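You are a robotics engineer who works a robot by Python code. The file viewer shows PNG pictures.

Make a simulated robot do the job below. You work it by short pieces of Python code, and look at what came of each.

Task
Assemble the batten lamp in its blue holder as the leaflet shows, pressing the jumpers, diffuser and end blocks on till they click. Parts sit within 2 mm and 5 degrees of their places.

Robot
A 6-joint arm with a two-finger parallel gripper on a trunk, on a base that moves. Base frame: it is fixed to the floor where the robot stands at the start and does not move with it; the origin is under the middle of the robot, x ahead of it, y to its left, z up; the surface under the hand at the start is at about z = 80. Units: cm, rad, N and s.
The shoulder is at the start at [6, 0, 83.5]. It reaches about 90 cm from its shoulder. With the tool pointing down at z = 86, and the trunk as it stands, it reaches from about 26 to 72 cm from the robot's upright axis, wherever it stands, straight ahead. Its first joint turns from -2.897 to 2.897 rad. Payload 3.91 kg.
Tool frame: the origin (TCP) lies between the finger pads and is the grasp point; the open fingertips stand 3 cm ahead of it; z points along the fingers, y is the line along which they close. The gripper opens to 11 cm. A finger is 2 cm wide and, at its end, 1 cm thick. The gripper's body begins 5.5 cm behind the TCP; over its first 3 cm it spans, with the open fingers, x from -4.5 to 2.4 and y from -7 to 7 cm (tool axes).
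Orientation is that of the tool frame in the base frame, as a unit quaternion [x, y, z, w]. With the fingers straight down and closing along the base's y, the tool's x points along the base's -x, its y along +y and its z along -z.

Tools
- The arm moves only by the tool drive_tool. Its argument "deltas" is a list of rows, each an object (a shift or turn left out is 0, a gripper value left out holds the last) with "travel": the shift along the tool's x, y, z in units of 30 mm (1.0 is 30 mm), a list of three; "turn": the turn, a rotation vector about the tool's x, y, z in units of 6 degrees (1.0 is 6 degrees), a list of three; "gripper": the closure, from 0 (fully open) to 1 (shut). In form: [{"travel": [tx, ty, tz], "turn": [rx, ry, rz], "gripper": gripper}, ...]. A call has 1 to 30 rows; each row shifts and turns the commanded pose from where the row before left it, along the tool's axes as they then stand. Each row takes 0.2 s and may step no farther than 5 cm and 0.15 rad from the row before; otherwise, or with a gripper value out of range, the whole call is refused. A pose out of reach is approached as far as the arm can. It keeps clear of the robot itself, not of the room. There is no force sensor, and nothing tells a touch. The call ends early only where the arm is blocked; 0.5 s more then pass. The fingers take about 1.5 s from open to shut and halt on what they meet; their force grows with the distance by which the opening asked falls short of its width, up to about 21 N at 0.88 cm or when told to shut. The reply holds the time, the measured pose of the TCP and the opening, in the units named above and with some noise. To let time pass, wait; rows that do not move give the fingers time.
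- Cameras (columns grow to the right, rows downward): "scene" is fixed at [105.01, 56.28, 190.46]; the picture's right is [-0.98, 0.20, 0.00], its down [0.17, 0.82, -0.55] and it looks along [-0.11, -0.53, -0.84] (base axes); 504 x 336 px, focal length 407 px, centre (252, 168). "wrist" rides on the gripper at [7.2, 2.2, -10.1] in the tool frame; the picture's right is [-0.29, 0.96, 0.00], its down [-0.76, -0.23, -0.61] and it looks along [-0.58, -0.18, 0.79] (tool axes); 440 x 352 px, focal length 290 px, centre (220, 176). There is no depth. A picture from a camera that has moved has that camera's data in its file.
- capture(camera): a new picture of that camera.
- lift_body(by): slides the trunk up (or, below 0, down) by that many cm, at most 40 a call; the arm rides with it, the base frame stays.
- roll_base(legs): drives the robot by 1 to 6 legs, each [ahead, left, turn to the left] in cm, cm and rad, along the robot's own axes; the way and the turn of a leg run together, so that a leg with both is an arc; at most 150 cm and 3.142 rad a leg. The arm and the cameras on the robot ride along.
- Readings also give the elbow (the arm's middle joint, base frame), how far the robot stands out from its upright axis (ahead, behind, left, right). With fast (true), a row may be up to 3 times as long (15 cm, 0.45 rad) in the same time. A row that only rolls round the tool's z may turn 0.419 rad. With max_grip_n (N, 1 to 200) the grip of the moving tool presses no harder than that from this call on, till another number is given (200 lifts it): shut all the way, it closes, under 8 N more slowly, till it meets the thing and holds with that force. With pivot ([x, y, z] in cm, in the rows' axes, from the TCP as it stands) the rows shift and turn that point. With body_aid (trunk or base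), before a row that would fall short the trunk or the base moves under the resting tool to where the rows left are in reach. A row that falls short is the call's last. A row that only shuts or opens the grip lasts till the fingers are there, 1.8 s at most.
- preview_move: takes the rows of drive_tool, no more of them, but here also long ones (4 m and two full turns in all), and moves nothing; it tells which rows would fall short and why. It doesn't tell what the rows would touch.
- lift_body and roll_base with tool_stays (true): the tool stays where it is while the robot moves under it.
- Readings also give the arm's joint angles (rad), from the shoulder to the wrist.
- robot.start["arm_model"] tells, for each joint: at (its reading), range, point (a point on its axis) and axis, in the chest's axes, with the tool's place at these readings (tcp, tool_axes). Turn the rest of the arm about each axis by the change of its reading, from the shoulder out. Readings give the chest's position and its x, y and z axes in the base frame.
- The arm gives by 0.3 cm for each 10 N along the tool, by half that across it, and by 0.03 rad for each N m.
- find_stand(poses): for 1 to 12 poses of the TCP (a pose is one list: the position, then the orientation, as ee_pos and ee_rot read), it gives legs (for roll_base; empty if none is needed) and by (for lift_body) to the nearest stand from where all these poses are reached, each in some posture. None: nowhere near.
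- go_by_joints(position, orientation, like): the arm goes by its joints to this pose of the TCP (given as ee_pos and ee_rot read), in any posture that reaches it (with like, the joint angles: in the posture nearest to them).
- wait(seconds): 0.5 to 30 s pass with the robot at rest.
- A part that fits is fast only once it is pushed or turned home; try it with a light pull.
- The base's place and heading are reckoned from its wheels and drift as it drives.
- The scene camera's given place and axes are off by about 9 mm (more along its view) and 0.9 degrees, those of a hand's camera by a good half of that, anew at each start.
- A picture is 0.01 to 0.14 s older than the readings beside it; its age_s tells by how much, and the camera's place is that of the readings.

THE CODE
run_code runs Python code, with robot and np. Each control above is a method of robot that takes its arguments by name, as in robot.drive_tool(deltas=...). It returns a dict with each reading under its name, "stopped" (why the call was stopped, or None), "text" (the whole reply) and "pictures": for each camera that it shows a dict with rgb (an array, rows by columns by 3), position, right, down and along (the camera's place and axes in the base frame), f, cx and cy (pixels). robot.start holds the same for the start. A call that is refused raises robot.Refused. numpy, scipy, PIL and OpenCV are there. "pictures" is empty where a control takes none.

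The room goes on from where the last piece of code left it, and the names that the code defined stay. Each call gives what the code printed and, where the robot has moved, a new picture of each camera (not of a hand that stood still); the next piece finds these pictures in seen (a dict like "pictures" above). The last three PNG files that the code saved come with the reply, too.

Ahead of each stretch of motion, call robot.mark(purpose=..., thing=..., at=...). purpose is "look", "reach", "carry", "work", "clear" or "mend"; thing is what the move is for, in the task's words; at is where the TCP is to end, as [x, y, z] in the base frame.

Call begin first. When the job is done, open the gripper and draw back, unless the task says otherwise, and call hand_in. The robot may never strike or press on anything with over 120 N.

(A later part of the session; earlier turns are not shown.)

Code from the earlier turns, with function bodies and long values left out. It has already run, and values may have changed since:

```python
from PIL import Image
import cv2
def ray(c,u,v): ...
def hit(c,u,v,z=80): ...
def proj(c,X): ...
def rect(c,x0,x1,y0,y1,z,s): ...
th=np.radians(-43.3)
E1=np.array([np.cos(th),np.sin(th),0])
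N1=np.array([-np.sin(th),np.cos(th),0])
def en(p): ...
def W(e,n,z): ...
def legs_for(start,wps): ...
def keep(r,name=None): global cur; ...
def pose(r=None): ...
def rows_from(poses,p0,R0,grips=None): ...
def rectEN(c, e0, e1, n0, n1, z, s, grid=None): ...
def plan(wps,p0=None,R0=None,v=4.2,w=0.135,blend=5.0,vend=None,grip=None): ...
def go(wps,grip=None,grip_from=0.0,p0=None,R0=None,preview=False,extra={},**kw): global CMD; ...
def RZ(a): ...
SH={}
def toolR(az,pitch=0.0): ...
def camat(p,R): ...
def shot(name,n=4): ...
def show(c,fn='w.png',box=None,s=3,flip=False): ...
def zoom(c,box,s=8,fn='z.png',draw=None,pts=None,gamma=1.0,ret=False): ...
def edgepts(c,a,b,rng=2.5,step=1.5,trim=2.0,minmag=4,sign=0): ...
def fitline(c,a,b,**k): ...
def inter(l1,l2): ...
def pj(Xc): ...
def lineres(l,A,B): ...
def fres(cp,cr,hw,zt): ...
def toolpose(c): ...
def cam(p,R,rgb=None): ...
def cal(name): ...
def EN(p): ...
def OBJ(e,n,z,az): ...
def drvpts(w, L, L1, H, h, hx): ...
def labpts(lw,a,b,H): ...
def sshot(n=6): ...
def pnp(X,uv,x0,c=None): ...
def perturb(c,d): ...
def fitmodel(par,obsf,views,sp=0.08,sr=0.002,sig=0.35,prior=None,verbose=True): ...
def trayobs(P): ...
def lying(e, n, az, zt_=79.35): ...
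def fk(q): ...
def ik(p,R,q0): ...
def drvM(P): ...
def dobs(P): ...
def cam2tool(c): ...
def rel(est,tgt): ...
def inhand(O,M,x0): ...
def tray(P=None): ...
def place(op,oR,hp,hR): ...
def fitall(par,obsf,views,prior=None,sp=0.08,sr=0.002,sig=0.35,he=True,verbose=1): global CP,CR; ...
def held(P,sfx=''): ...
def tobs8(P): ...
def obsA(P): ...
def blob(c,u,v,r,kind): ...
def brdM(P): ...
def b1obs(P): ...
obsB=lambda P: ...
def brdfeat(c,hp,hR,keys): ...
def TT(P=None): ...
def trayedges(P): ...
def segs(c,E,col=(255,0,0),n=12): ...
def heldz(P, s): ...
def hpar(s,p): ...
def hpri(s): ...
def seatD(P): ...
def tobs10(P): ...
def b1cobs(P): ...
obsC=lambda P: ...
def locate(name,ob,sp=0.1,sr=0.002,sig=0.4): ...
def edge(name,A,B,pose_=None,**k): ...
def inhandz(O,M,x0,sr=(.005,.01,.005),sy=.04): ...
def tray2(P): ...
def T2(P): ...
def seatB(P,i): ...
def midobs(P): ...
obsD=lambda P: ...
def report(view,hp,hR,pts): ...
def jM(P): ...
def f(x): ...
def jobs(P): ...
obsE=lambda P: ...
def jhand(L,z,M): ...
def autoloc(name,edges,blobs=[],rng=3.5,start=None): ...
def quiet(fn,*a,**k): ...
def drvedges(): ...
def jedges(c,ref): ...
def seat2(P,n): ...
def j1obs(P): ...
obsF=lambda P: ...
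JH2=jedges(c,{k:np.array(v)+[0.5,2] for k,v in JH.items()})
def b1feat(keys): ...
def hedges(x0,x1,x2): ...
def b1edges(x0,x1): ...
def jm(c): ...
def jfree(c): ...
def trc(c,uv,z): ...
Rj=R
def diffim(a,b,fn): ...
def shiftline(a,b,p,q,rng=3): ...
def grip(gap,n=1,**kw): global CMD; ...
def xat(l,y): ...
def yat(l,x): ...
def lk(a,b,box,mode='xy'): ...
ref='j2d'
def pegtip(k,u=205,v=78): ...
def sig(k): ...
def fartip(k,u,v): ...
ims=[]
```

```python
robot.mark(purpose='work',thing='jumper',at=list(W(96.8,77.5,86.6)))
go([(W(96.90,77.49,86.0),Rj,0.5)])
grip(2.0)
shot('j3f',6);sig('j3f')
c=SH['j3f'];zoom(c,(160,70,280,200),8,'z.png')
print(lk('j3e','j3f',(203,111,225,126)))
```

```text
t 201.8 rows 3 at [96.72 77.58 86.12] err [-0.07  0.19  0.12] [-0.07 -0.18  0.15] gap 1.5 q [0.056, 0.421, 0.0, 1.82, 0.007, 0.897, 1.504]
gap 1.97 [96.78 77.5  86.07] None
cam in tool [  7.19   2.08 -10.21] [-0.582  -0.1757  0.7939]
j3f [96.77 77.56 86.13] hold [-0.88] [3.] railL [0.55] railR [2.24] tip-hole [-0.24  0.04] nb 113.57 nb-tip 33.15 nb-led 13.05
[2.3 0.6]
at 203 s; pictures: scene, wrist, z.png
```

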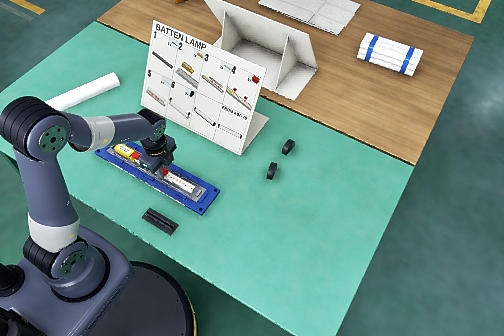

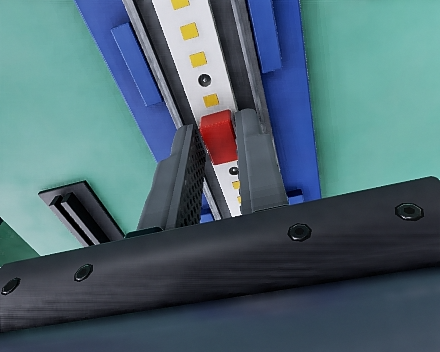

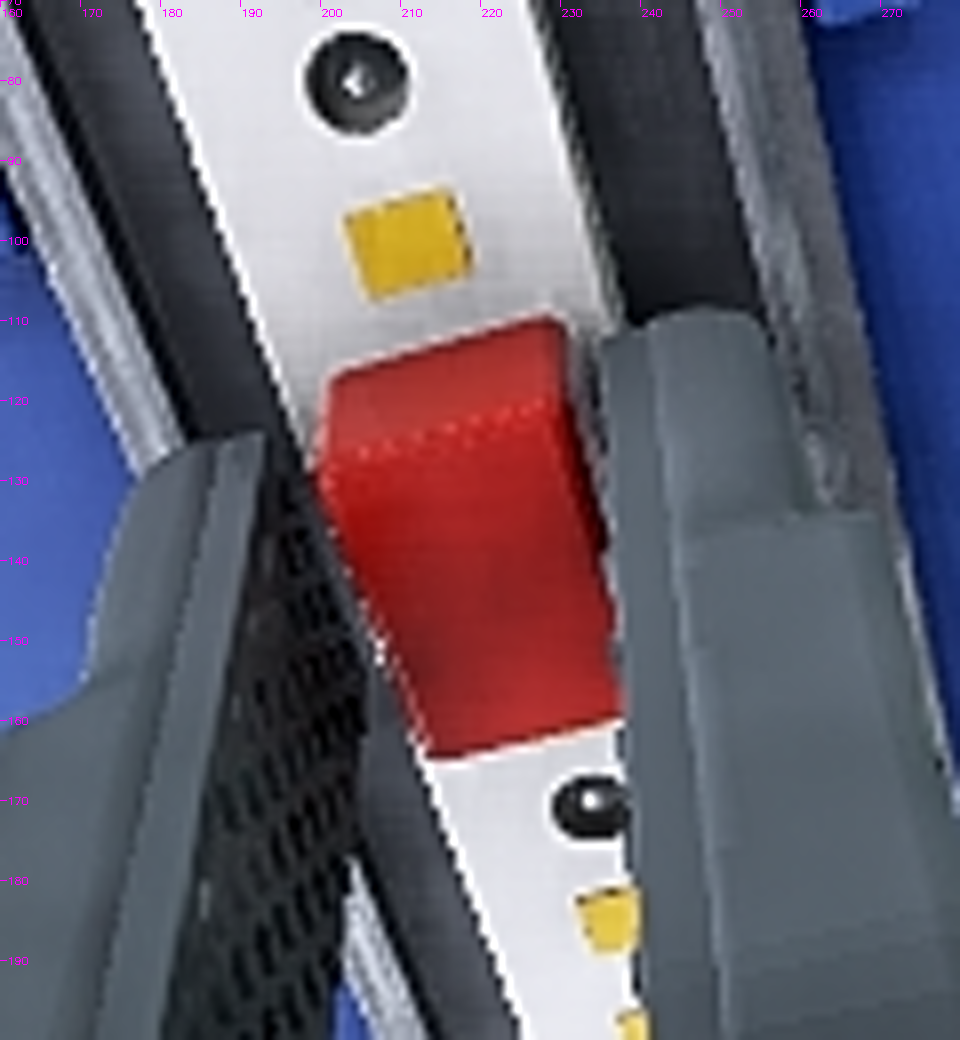

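```python
go([(W(96.90,77.37,86.3),Rj,0.3)])
shot('j3g',6);sig('j3g');print(lk('j3e','j3g',(203,111,225,126)))
```

```text
t 203.7 rows 3 at [96.79 77.42 86.41] err [-0.04  0.11  0.11] [-0.07 -0.18  0.15] gap 1.97 q [0.054, 0.419, 0.0, 1.817, 0.007, 0.904, 1.508]
cam in tool [  7.17   2.25 -10.07] [-0.5815 -0.1753  0.7945]
j3g [96.78 77.39 86.39] hold [-1.63] [-1.03] railL [-1.15] railR [-1.13] tip-hole [-0.38 -0.09] nb 111.06 nb-tip 31.94 nb-led 12.06
[-0.58 -1.1 ]
at 204 s; pictures: scene, wrist
```

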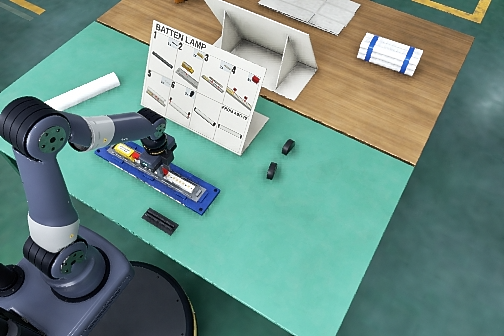

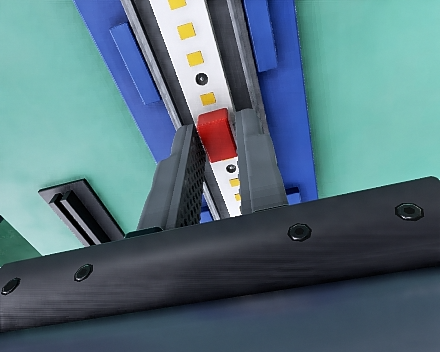

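```python
grip(0,max_grip_n=1)
shot('j3h',6);sig('j3h');print('jumper',lk('j3g','j3h',(203,111,225,126)))
go([(W(96.90,77.37,86.6),Rj,0.15)])
shot('j3i',6);sig('j3i');print('jumper',lk('j3h','j3i',(203,111,225,126)));diffim('j3h','j3i','d1.png')
```

```text
gap 1.59 [96.77 77.41 86.4 ] None
cam in tool [  7.04   2.21 -10.13] [-0.5813 -0.1752  0.7945]
j3h [96.69 77.4  86.41] hold [-1.42] [-1.36] railL [-0.13] railR [-0.22] tip-hole [-0.03  0.07] nb 111.36 nb-tip 32.03 nb-led 12.20
jumper [ 1.12 -0.12]
t 206.0 rows 4 at [96.72 77.42 86.66] err [-0.09  0.16  0.06] [ 0.04 -0.22  0.15] gap 1.59 q [0.058, 0.415, 0.0, 1.81, 0.007, 0.916, 1.504]
cam in tool [  7.09   2.23 -10.11] [-0.5807 -0.1776  0.7946]
j3i [96.68 77.42 86.66] hold [0.78] [-2.55] railL [1.34] railR [-0.54] tip-hole [-0.1  -0.23] nb 110.76 nb-tip 34.72 nb-led 14.84
jumper [ 0.83 -0.99]
at 206 s; pictures: scene, wrist, d1.png
```

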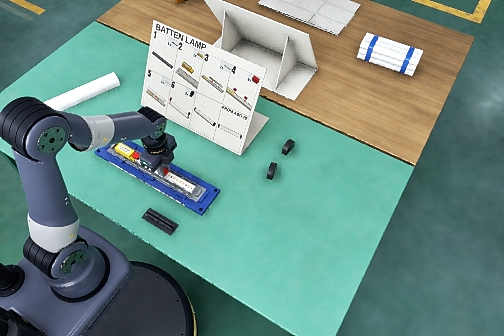

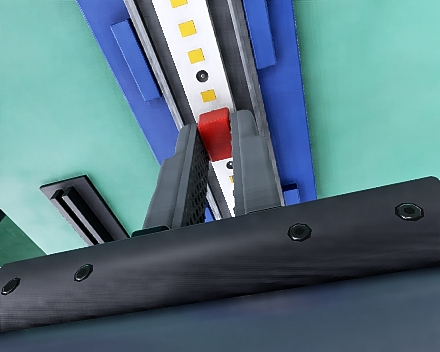

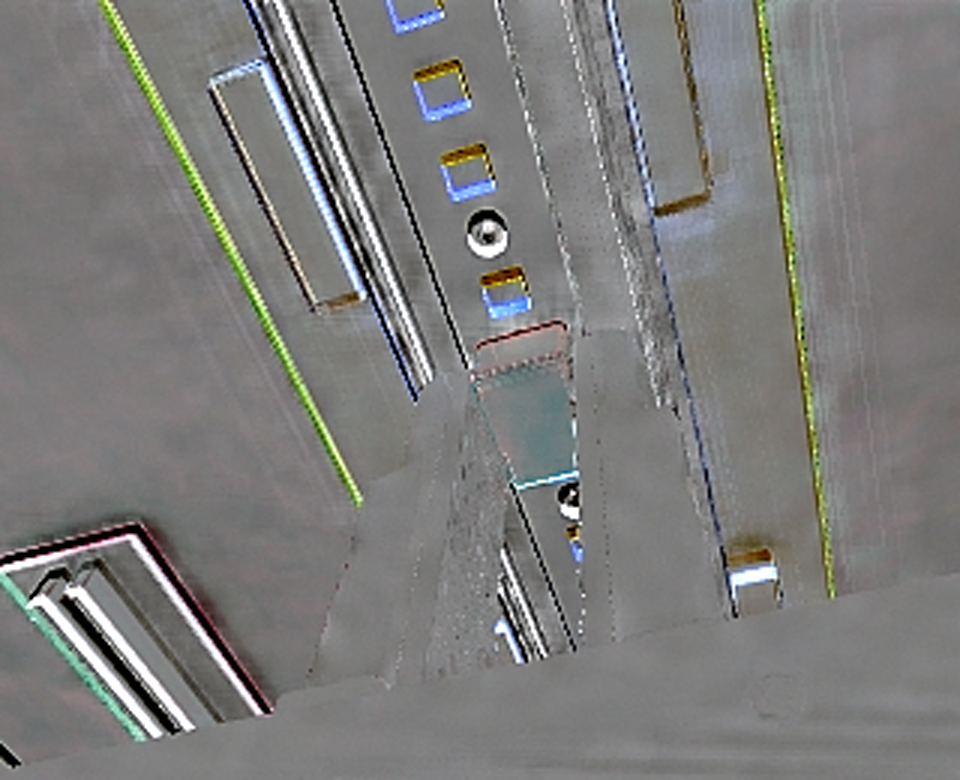

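```python
robot.mark(purpose='mend',thing='jumper',at=list(W(96.85,77.5,86.3)))
grip(0,max_grip_n=200)
go([(W(96.90,77.42,89.5),Rj,1.5)])
go([(W(96.92,77.48,86.6),Rj,1.2),(W(96.92,77.48,85.6),Rj,0.8)],blend=0.1)
shot('j3j',6);sig('j3j')
robot.mark(purpose='work',thing='jumper',at=list(W(96.8,77.5,87.25)))
go([(W(96.92,77.48,86.15),Rj,0.6)])
grip(2.1)
go([(W(96.90,77.45,87.9),Rj,1.0)])
grip(0)
shot('j3k',6)
go([(W(96.88,77.47,85.7),Rj,0.5)])
shot('j3l',6)
Image.fromarray(np.hstack([zoom(SH[k],(160,40,280,150),6,ret=True) for k in ('j3k','j3l')])).save('z.png')
```

```text
gap 1.53 [96.73 77.4  86.59] None
t 207.6 rows 4 at [96.75 77.43 89.67] err [-0.11  0.11  0.17] [ 0.08 -0.12  0.15] gap 1.53 q [0.056, 0.358, 0.0, 1.777, 0.005, 1.007, 1.506]
t 209.1 rows 6 at [96.76 77.51 86.45] err [-0.09  0.13  0.85] [-0.09  0.07  0.25] gap 1.53 q [0.054, 0.419, 0.0, 1.819, 0.005, 0.901, 1.508]
cam in tool [  7.29   2.23 -10.13] [-0.579  -0.1781  0.7956]
j3j [96.83 77.51 86.46] hold [-0.85] [-1.11] railL [0.17] railR [-0.15] tip-hole [-0.87 -0.89] nb 110.78 nb-tip 32.26 nb-led 11.69
t 209.7 rows 2 at [96.76 77.51 86.45] err [-0.09  0.13  0.3 ] [-0.13 -0.03  0.25] gap 1.53 q [0.056, 0.415, 0.0, 1.819, 0.007, 0.902, 1.506]
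gap 2.08 [96.7  77.49 86.28] None
t 211.4 rows 4 at [96.84 77.56 88.05] err [0.03 0.12 0.15] [-0.13 -0.03  0.25] gap 2.08 q [0.056, 0.382, 0.0, 1.805, 0.007, 0.949, 1.508]
gap 0.01 [96.86 77.55 88.09] None
cam in tool [  7.05   2.36 -10.  ] [-0.5803 -0.1767  0.7949]
t 213.7 rows 6 at [96.79 77.62 87.32] err [0.03 0.17 1.62] [-0.45  0.1   0.15] gap 0.01 q [0.056, 0.401, 0.0, 1.81, 0.007, 0.922, 1.506]
cam in tool [  7.23   2.35 -10.  ] [-0.5824 -0.1757  0.7937]
at 214 s; pictures: scene, wrist, z.png
```

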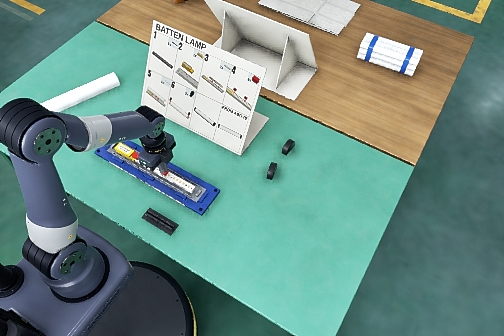

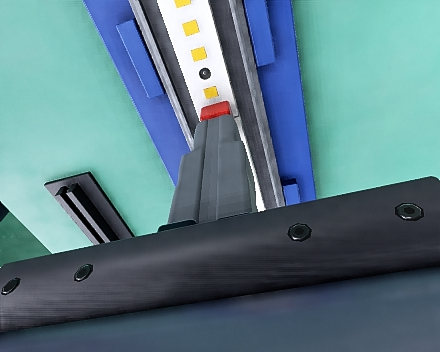

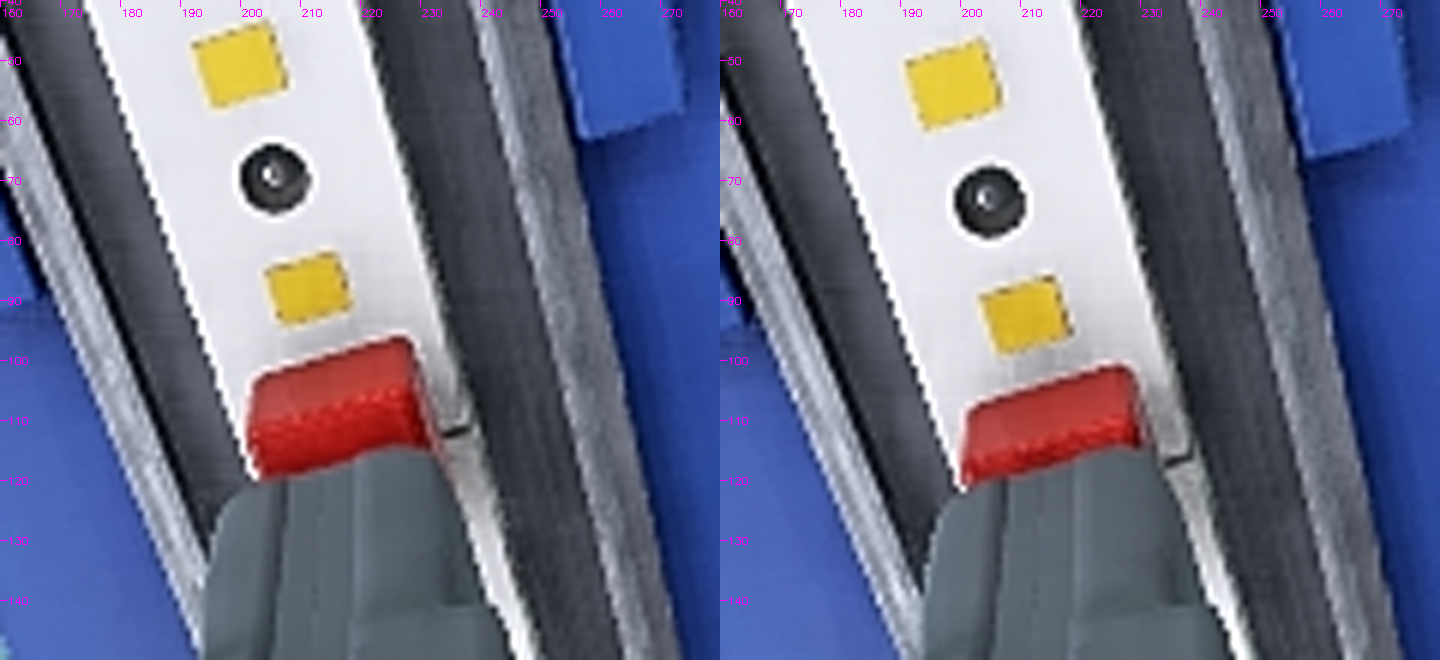

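```python
def sig2(k):
    c=SH[k];nb=fitline(c,(203,106.5),(226,100.5),rng=3,trim=1,step=1);q,t=pegtip(k,205,73)
    print(k,np.round(EN(toolpose(c)[0]),2),'nb %.2f tip %s nb-tip %.2f'%(yat(nb,213),t.round(2),yat(nb,213)-t[1]),'hold',lk('j3l',k,((110,52),(144,125),5),'x'),lk('j3l',k,((297,40),(308,150),5),'x'),'jumper',lk('j3l',k,(198,98,230,112)),'led',lk('j3l',k,(200,83,222,99)))
sig2('j3l')
go([(W(96.88,77.47,84.8),Rj,0.25)])
shot('j3m',6);sig2('j3m')
```

```text
j3l [96.8  77.54 87.28] nb 104.31 tip [203.88  73.07] nb-tip 31.24 hold [0.] [0.] jumper [-0.  0.] led [0. 0.]
STOPPED t: 215.3
ee_pos: [123.63, -9.94, 87.34]
ee_rot: [0.929, -0.37, 0.0, 0.001]
finger_gap: 0.3
joint angles: [0.052, 0.396, 0.0, 1.806, 0.003, 0.934, 1.511]
elbow: [141.7, 7.48, 130.07]
joints allow a turn about the tool's z of: [1.396, -4.538]
trunk travel left (down, up): [-39.5, 19.5]
robot x, y, heading: [154.22, 19.45, -2.336]
stands out: [48.2, 29.6, 29.6, 29.6]
chest position: [154.35, 19.44, 95.43]
chest axes: [[-0.6906, -0.7232, 0.0], [0.7232, -0.6906, -0.0004], [0.0003, -0.0003, 1.0]]
stopped in row 6: the arm was blocked; the commanded pose is now the measured one
cam in tool [  7.2    2.25 -10.22] [-0.5805 -0.1747  0.7953]
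j3m [96.8  77.52 87.39] nb 104.12 tip [199.65  74.18] nb-tip 29.94 hold [-4.25] [-4.35] jumper [-4.19  0.93] led [-4.46  1.15]
at 215 s; pictures: scene, wrist
```

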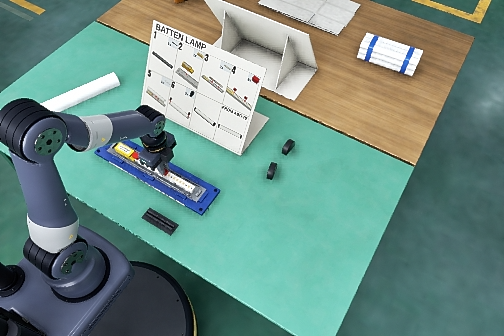

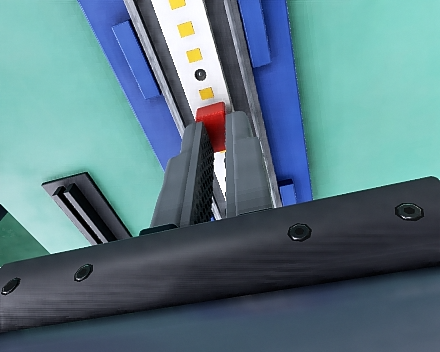

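```python
r=robot.capture(camera='wrist');print(r['text'])
c=shot('j3n',6)
Image.fromarray(np.hstack([zoom(SH[k],(160,40,280,200),6,ret=True) for k in ('j3m','j3n')])).save('z.png')
```

```text
taken
cam in tool [  7.2    2.25 -10.22] [-0.5805 -0.1747  0.7953]
at 215 s; pictures: z.png
```

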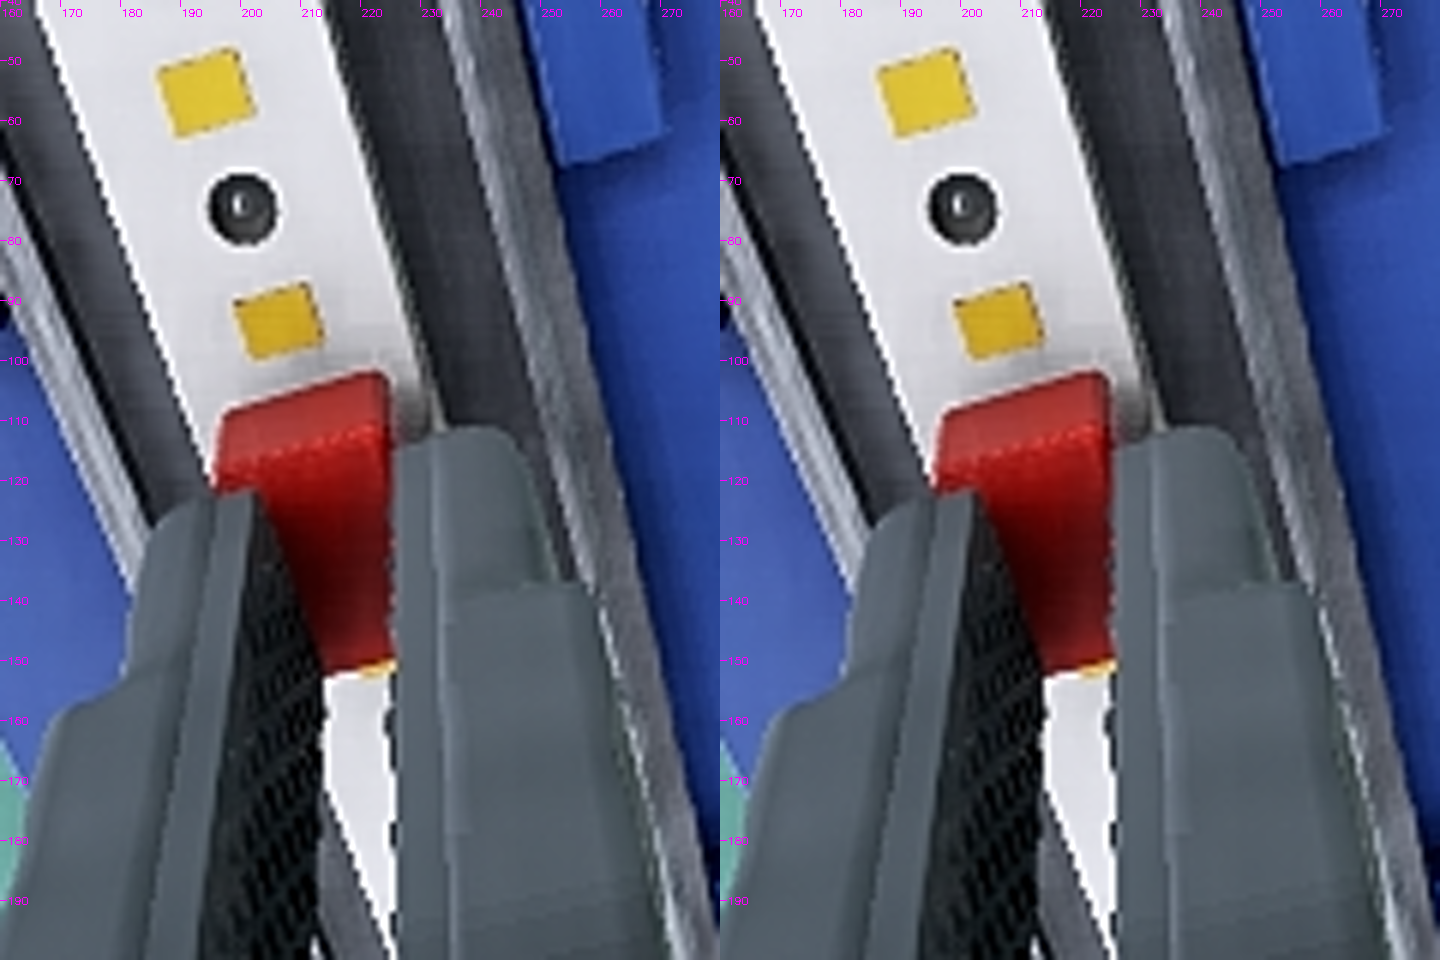

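```python
CMD=None
robot.mark(purpose='work',thing='jumper',at=list(W(96.8,77.5,86.5)))
go([(W(96.85,77.52,88.0),Rj,0.6)])
grip(2.2)
go([(W(96.90,77.48,86.2),Rj,0.8)])
shot('j3o',6);sig('j3o');print(lk('j3j','j3o',(203,111,225,126)))
zoom(SH['j3o'],(160,40,280,200),6,'z.png')
```

```text
t 216.3 rows 3 at [96.98 77.3  87.99] err [-0.06 -0.25 -0.01] [-0.31  0.16  0.15] gap 0.01 q [0.052, 0.387, 0.0, 1.799, 0.003, 0.942, 1.511]
gap 2.19 [96.96 77.34 87.99] None
t 218.2 rows 4 at [96.98 77.19 86.06] err [-0.14 -0.26 -0.14] [-0.31  0.16  0.15] gap 2.19 q [0.049, 0.426, 0.0, 1.82, 0.003, 0.887, 1.515]
cam in tool [  7.13   2.28 -10.16] [-0.5828 -0.1748  0.7937]
j3o [96.94 77.15 86.1 ] hold [-1.] [3.25] railL [-1.] railR [0.25] tip-hole [-0.78 -0.37] nb 117.13 nb-tip 31.49 nb-led 10.94
[-4.54  7.75]
at 218 s; pictures: scene, wrist, z.png
```

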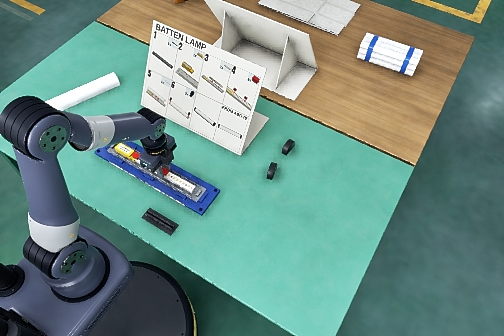

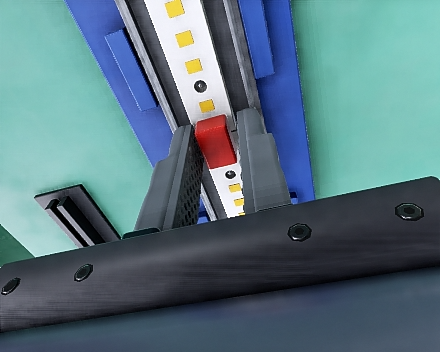

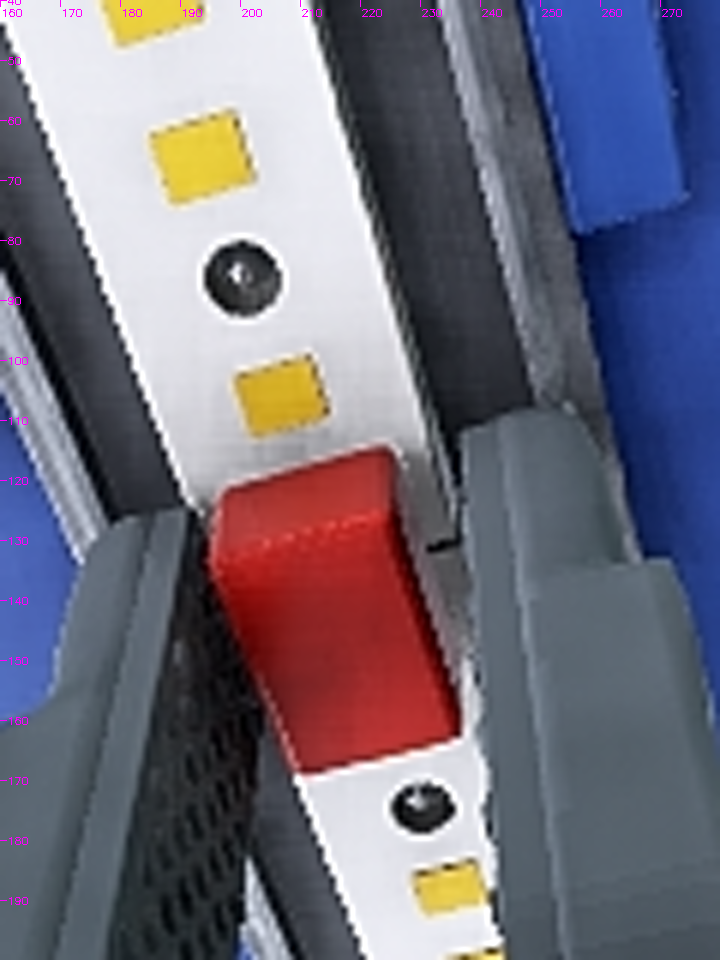

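```python
CMD=(CMD[0]+W(0.18,-0.33,-0.25)-W(0,0,0),CMD[1])
go([(W(96.88,77.46,86.3),Rj,0.3)])
shot('j3p',6);sig('j3p');d=lk('j3g','j3p',(203,111,225,126));print(d)
if -1.0<d[0]<2.5:
    grip(0,max_grip_n=1)
    shot('j3q',6);sig('j3q');print('jumper',lk('j3p','j3q',(203,111,225,126)))
    go([(W(96.88,77.46,86.62),Rj,0.15)])
    shot('j3r',6);sig('j3r');print('jumper',lk('j3q','j3r',(203,111,225,126)));diffim('j3q','j3r','d1.png')
```

```text
t 219.3 rows 4 at [96.85 77.5  86.45] err [-0.    0.05  0.15] [-0.31  0.16  0.15] gap 2.19 q [0.056, 0.412, 0.0, 1.826, 0.003, 0.894, 1.508]
cam in tool [  7.14   2.11 -10.06] [-0.5836 -0.1761  0.7927]
j3p [96.8  77.54 86.44] hold [-1.2] [-0.74] railL [1.36] railR [1.55] tip-hole [-0.86 -0.6 ] nb 109.99 nb-tip 32.78 nb-led 12.27
[ 0.66 -1.25]
gap 1.62 [96.85 77.51 86.44] None
cam in tool [  7.14   2.11 -10.06] [-0.584  -0.1758  0.7924]
j3q [96.8  77.55 86.43] hold [-0.55] [-0.34] railL [-0.37] railR [-0.41] tip-hole [-0.88 -0.78] nb 110.20 nb-tip 32.21 nb-led 11.69
jumper [ 0.45 -0.05]
t 221.3 rows 4 at [96.76 77.58 86.6 ] err [-0.    0.17 -0.02] [-0.16  0.22  0.15] gap 1.62 q [0.054, 0.408, 0.0, 1.822, 0.002, 0.902, 1.511]
cam in tool [  7.1    2.19 -10.09] [-0.5827 -0.1753  0.7935]
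j3r [96.71 77.58 86.6 ] hold [1.02] [-1.58] railL [0.93] railR [-0.45] tip-hole [-0.93 -0.54] nb 119.18 nb-tip 42.57 nb-led 22.38
jumper [ 0.04 -1.74]
at 221 s; pictures: scene, wrist, d1.png
```

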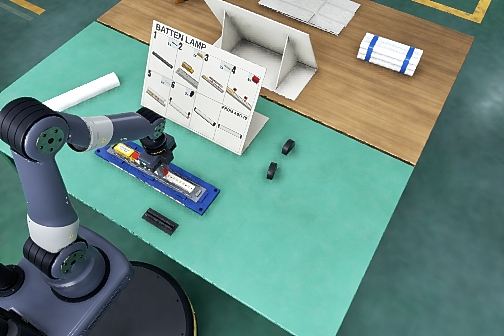

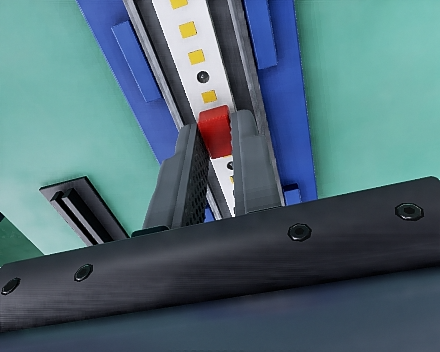

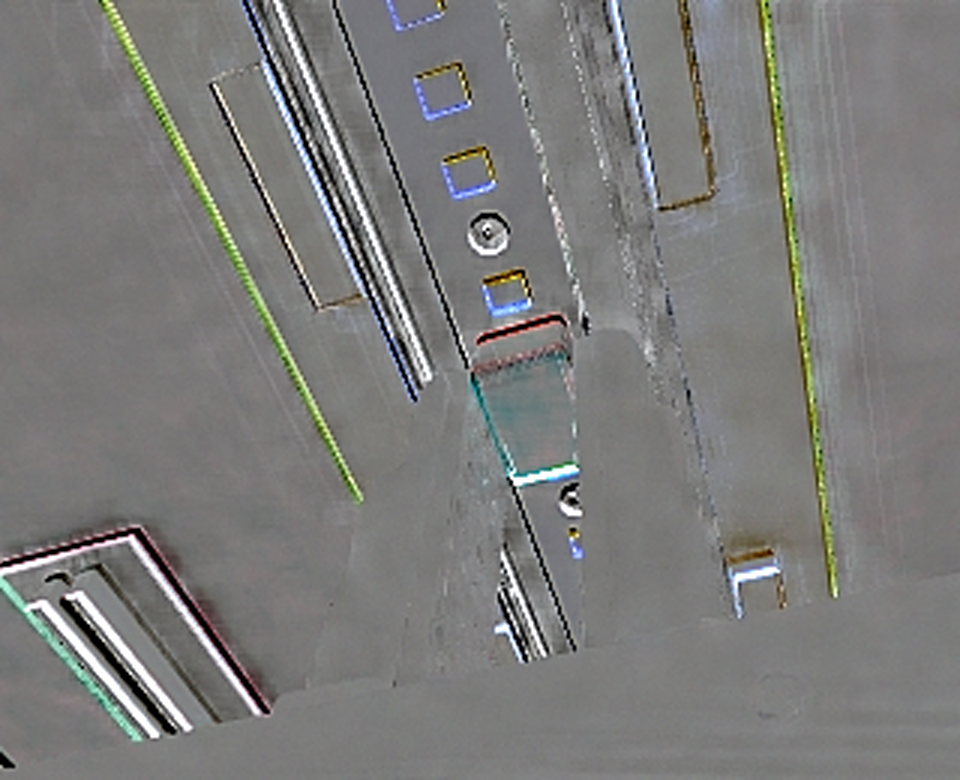

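```python
def sig3(k,y0):
    c=SH[k];nb=fitline(c,(203,y0+2.8),(225,y0-3.4),rng=2.5,trim=1,step=1);q,t=pegtip(k,203,77)
    print(k,np.round(EN(toolpose(c)[0]),2),'nb %.2f tip %s nb-tip %.2f'%(yat(nb,213),t.round(2),yat(nb,t[0]+10)-t[1]),'hold',lk(ref,k,((104,52),(140,125),5),'x'),lk(ref,k,((301,40),(312,150),5),'x'),'railL',lk(ref,k,((156,60),(178,112),4),'x'),'railR',lk(ref,k,((243,60),(252,98),4),'x'))
sig3('j3q',110);sig3('j3r',108.5);sig3('j3h',111);sig3('j3i',111)
grip(0,max_grip_n=2.5)
go([(W(96.88,77.44,86.9),Rj,0.15)])
shot('j3s',6);sig3('j3s',108);diffim('j3r','j3s','d1.png')
```

```text
j3q [96.8  77.55 86.43] nb 110.20 tip [202.04  77.99] nb-tip 32.48 hold [-0.55] [-0.34] railL [-0.37] railR [-0.41]
j3r [96.71 77.58 86.6 ] nb 108.39 tip [202.16  76.61] nb-tip 32.02 hold [1.02] [-1.58] railL [0.93] railR [-0.45]
j3h [96.69 77.4  86.41] nb 111.36 tip [202.6   79.32] nb-tip 32.15 hold [-1.42] [-1.36] railL [-0.13] railR [-0.22]
j3i [96.68 77.42 86.66] nb 110.73 tip [202.18  76.04] nb-tip 34.92 hold [0.78] [-2.55] railL [1.34] railR [-0.54]
gap 1.61 [96.76 77.59 86.6 ] None
t 223.2 rows 4 at [96.75 77.38 87.02] err [-0.14  0.04  0.12] [-0.16  0.22  0.15] gap 1.62 q [0.056, 0.403, 0.0, 1.815, 0.002, 0.915, 1.51]
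cam in tool [  7.05   2.06 -10.17] [-0.5827 -0.1751  0.7937]
j3s [96.67 77.45 87.06] nb 107.82 tip [202.13  74.54] nb-tip 33.52 hold [2.46] [-3.66] railL [2.45] railR [-0.62]
at 223 s; pictures: scene, wrist, d1.png
```

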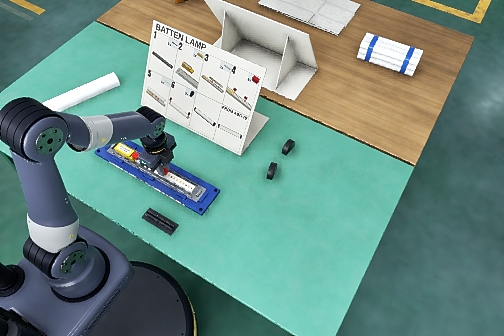

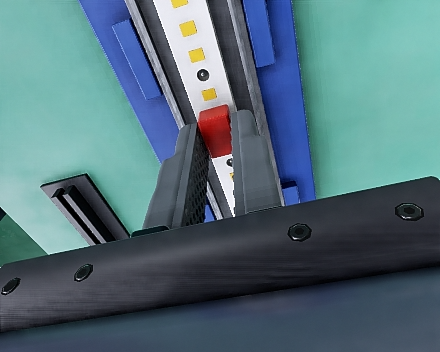

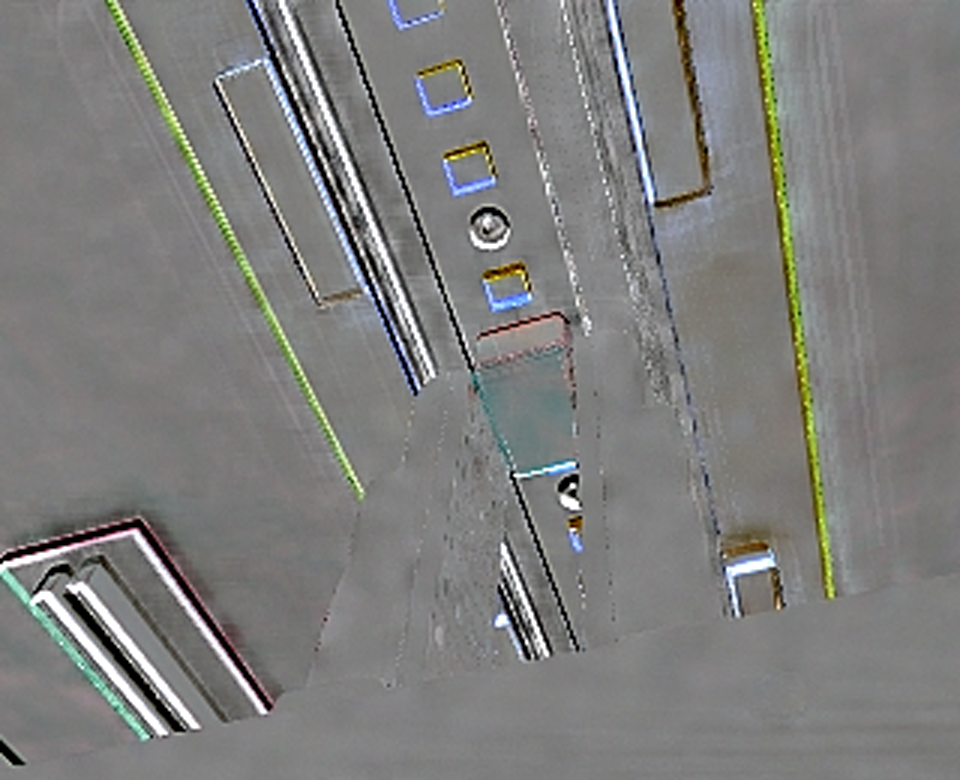

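```python
robot.mark(purpose='mend',thing='jumper',at=list(W(96.8,77.5,86.7)))
grip(0,max_grip_n=200)
go([(W(96.88,77.44,91.0),Rj,2.0)])
go([(W(96.93,77.46,87.0),Rj,1.6)])
shot('j3t',6);sig3('j3t',108)
go([(W(96.93,77.46,85.65),Rj,0.4)])
shot('j3u',6);sig3('j3u',108)
zoom(SH['j3u'],(160,40,280,200),6,'z.png')
```

```text
gap 1.49 [96.65 77.61 86.99] None
t 225.7 rows 4 at [96.75 77.48 91.16] err [-0.07  0.12  0.16] [-0.58  0.39  0.15] gap 1.49 q [0.056, 0.323, 0.0, 1.766, 0.007, 1.035, 1.506]
t 227.2 rows 5 at [96.85 77.38 86.98] err [-0.12 -0.01 -0.02] [-0.58  0.39  0.15] gap 1.49 q [0.054, 0.4, 0.0, 1.817, 0.007, 0.908, 1.506]
cam in tool [  7.15   2.12 -10.12] [-0.5815 -0.1748  0.7946]
j3t [96.82 77.41 86.99] nb 107.82 tip [201.58  76.86] nb-tip 31.36 hold [1.04] [1.89] railL [0.9] railR [1.66]
t 228.4 rows 5 at [96.75 77.47 86.7 ] err [-0.13  0.13  1.05] [-0.54  0.5   0.15] gap 1.5 q [0.056, 0.408, 0.0, 1.822, 0.007, 0.895, 1.506]
cam in tool [  7.12   2.21 -10.14] [-0.5805 -0.1759  0.795 ]
j3u [96.72 77.47 86.72] nb 107.81 tip [202.01  76.56] nb-tip 31.54 hold [-0.31] [-3.53] railL [1.06] railR [-0.53]
at 228 s; pictures: scene, wrist, z.png
```

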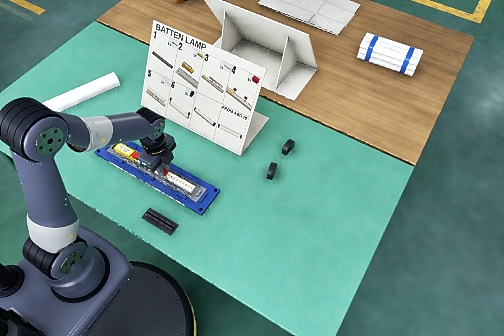

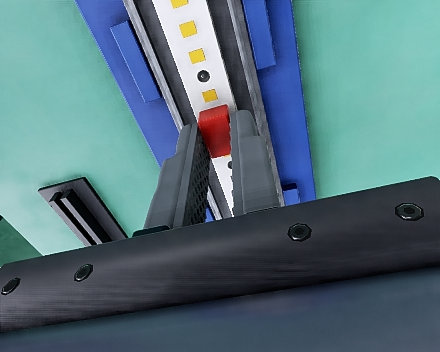

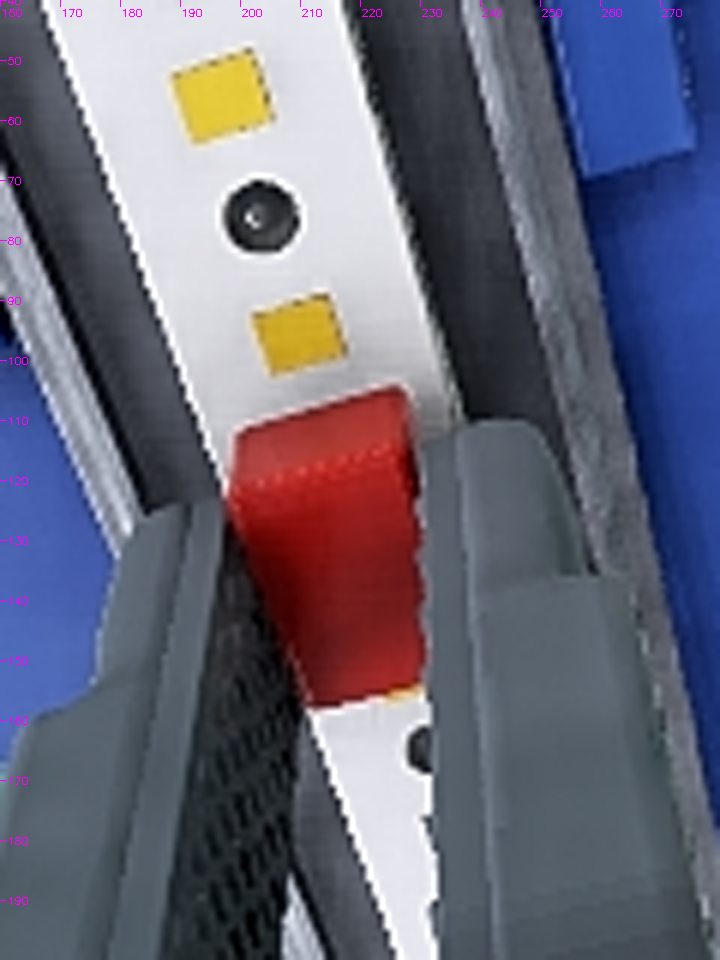

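```python
S=sshot(16)
zoom(S,(0,60,140,135),11,'a.png')
zoom(S,(255,130,310,190),16,'b.png',gamma=0.7)
zoom(S,(85,125,230,220),10,'c.png')
print({k:np.round(S[k],3) for k in ('position','right','down','along')},E1,N1,th)
```

```text
{'position': array([105.01,  56.28, 190.46]), 'right': array([-0.98 ,  0.199,  0.   ]), 'down': array([ 0.167,  0.821, -0.546]), 'along': array([-0.109, -0.535, -0.838])} [ 0.72777276 -0.68581835  0.        ] [0.68581835 0.72777276 0.        ] -0.7557275661135446
at 228 s; pictures: a.png, b.png, c.png
```

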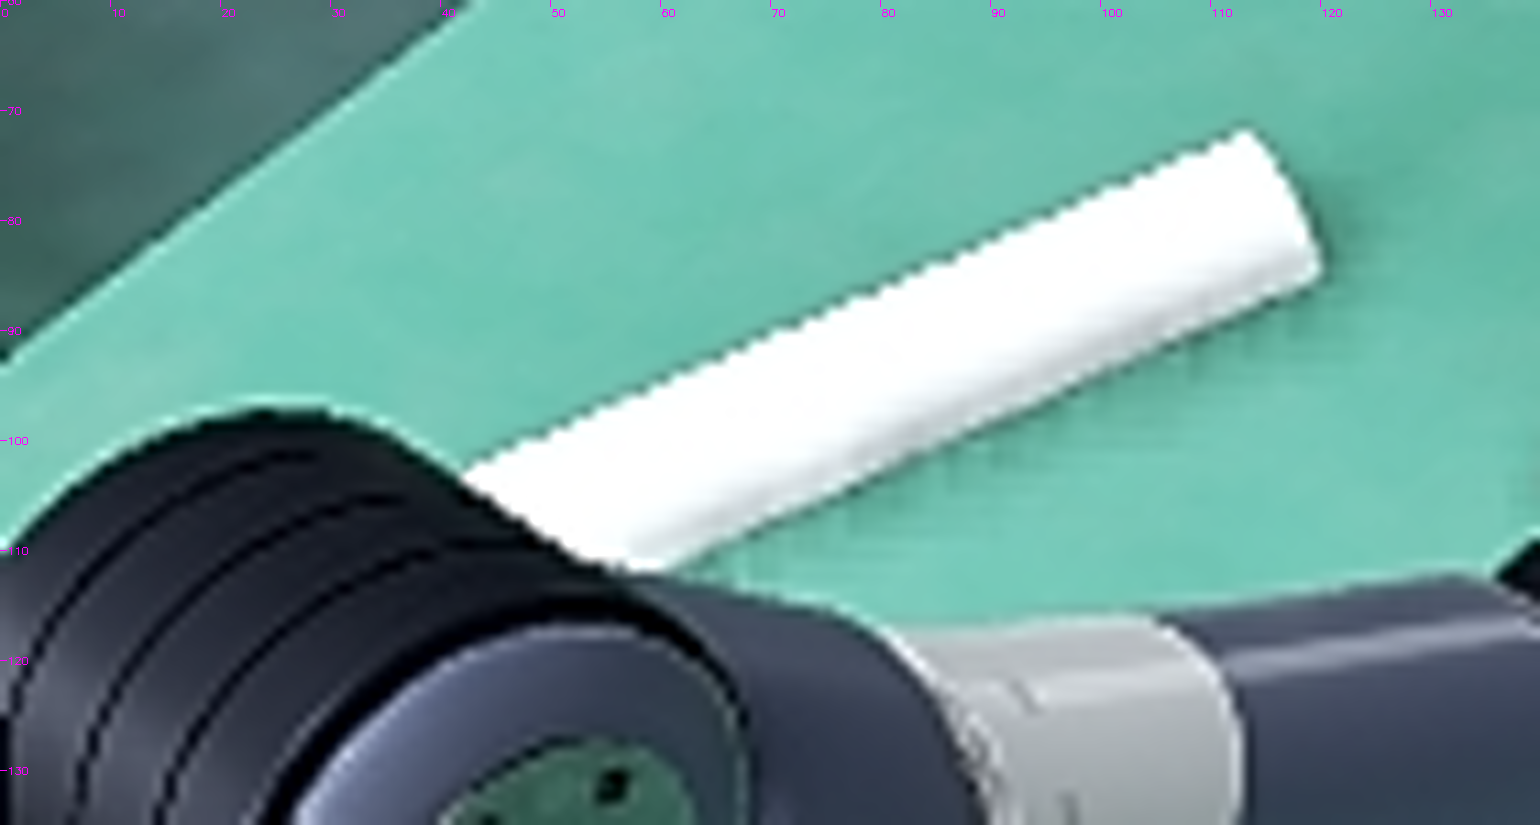

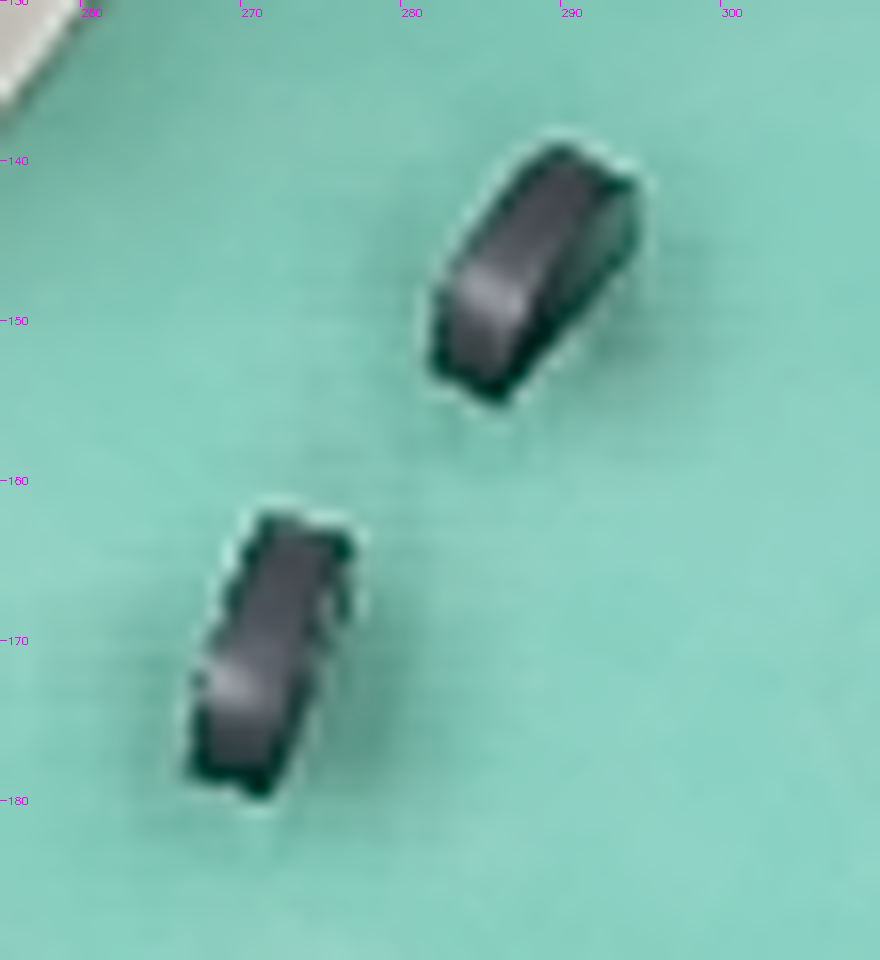

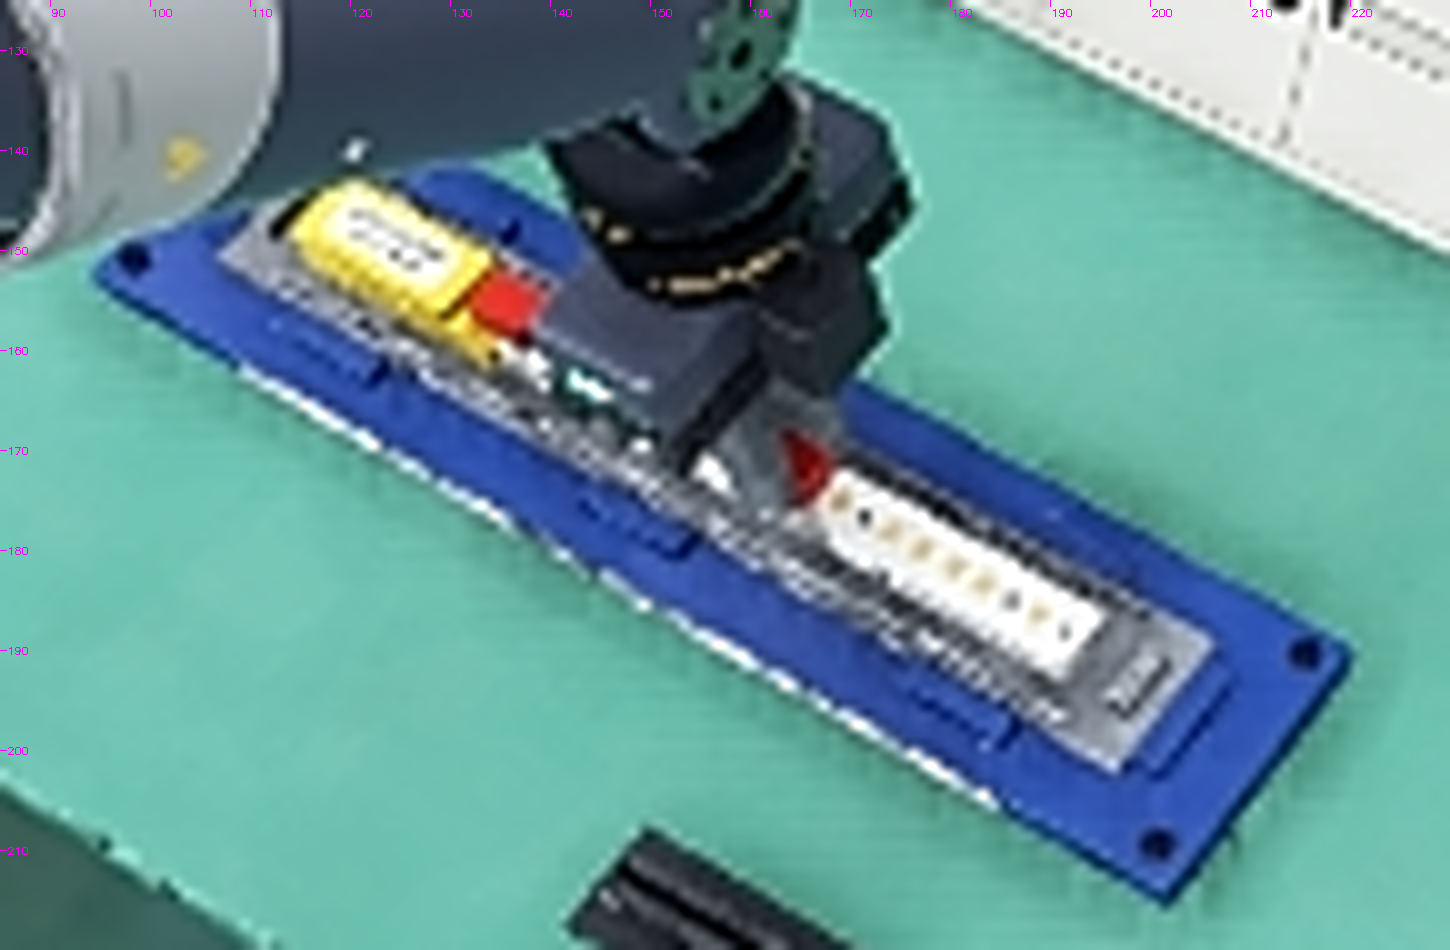

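```python
cands={k:v for k,v in globals().items() if isinstance(v,dict) and 'rgb' in v and hasattr(v['rgb'],'shape') and v['rgb'].shape[:2]==(336,504)}
print(list(cands))
S0=robot.start['pictures']['scene']
ims=[cv2.putText(np.ascontiguousarray(v['rgb'].astype(np.uint8)).copy(),k,(5,20),0,0.7,(255,0,255),2) for k,v in list(cands.items())[:9]]
while len(ims)%3: ims.append(ims[0]*0)
Image.fromarray(np.vstack([np.hstack(ims[i:i+3]) for i in range(0,len(ims),3)])).save('a.png')
zoom(S0,(0,60,140,135),11,'b.png')
```

```text
['S', 'S0', 'S1']
at 228 s; pictures: a.png, b.png
```

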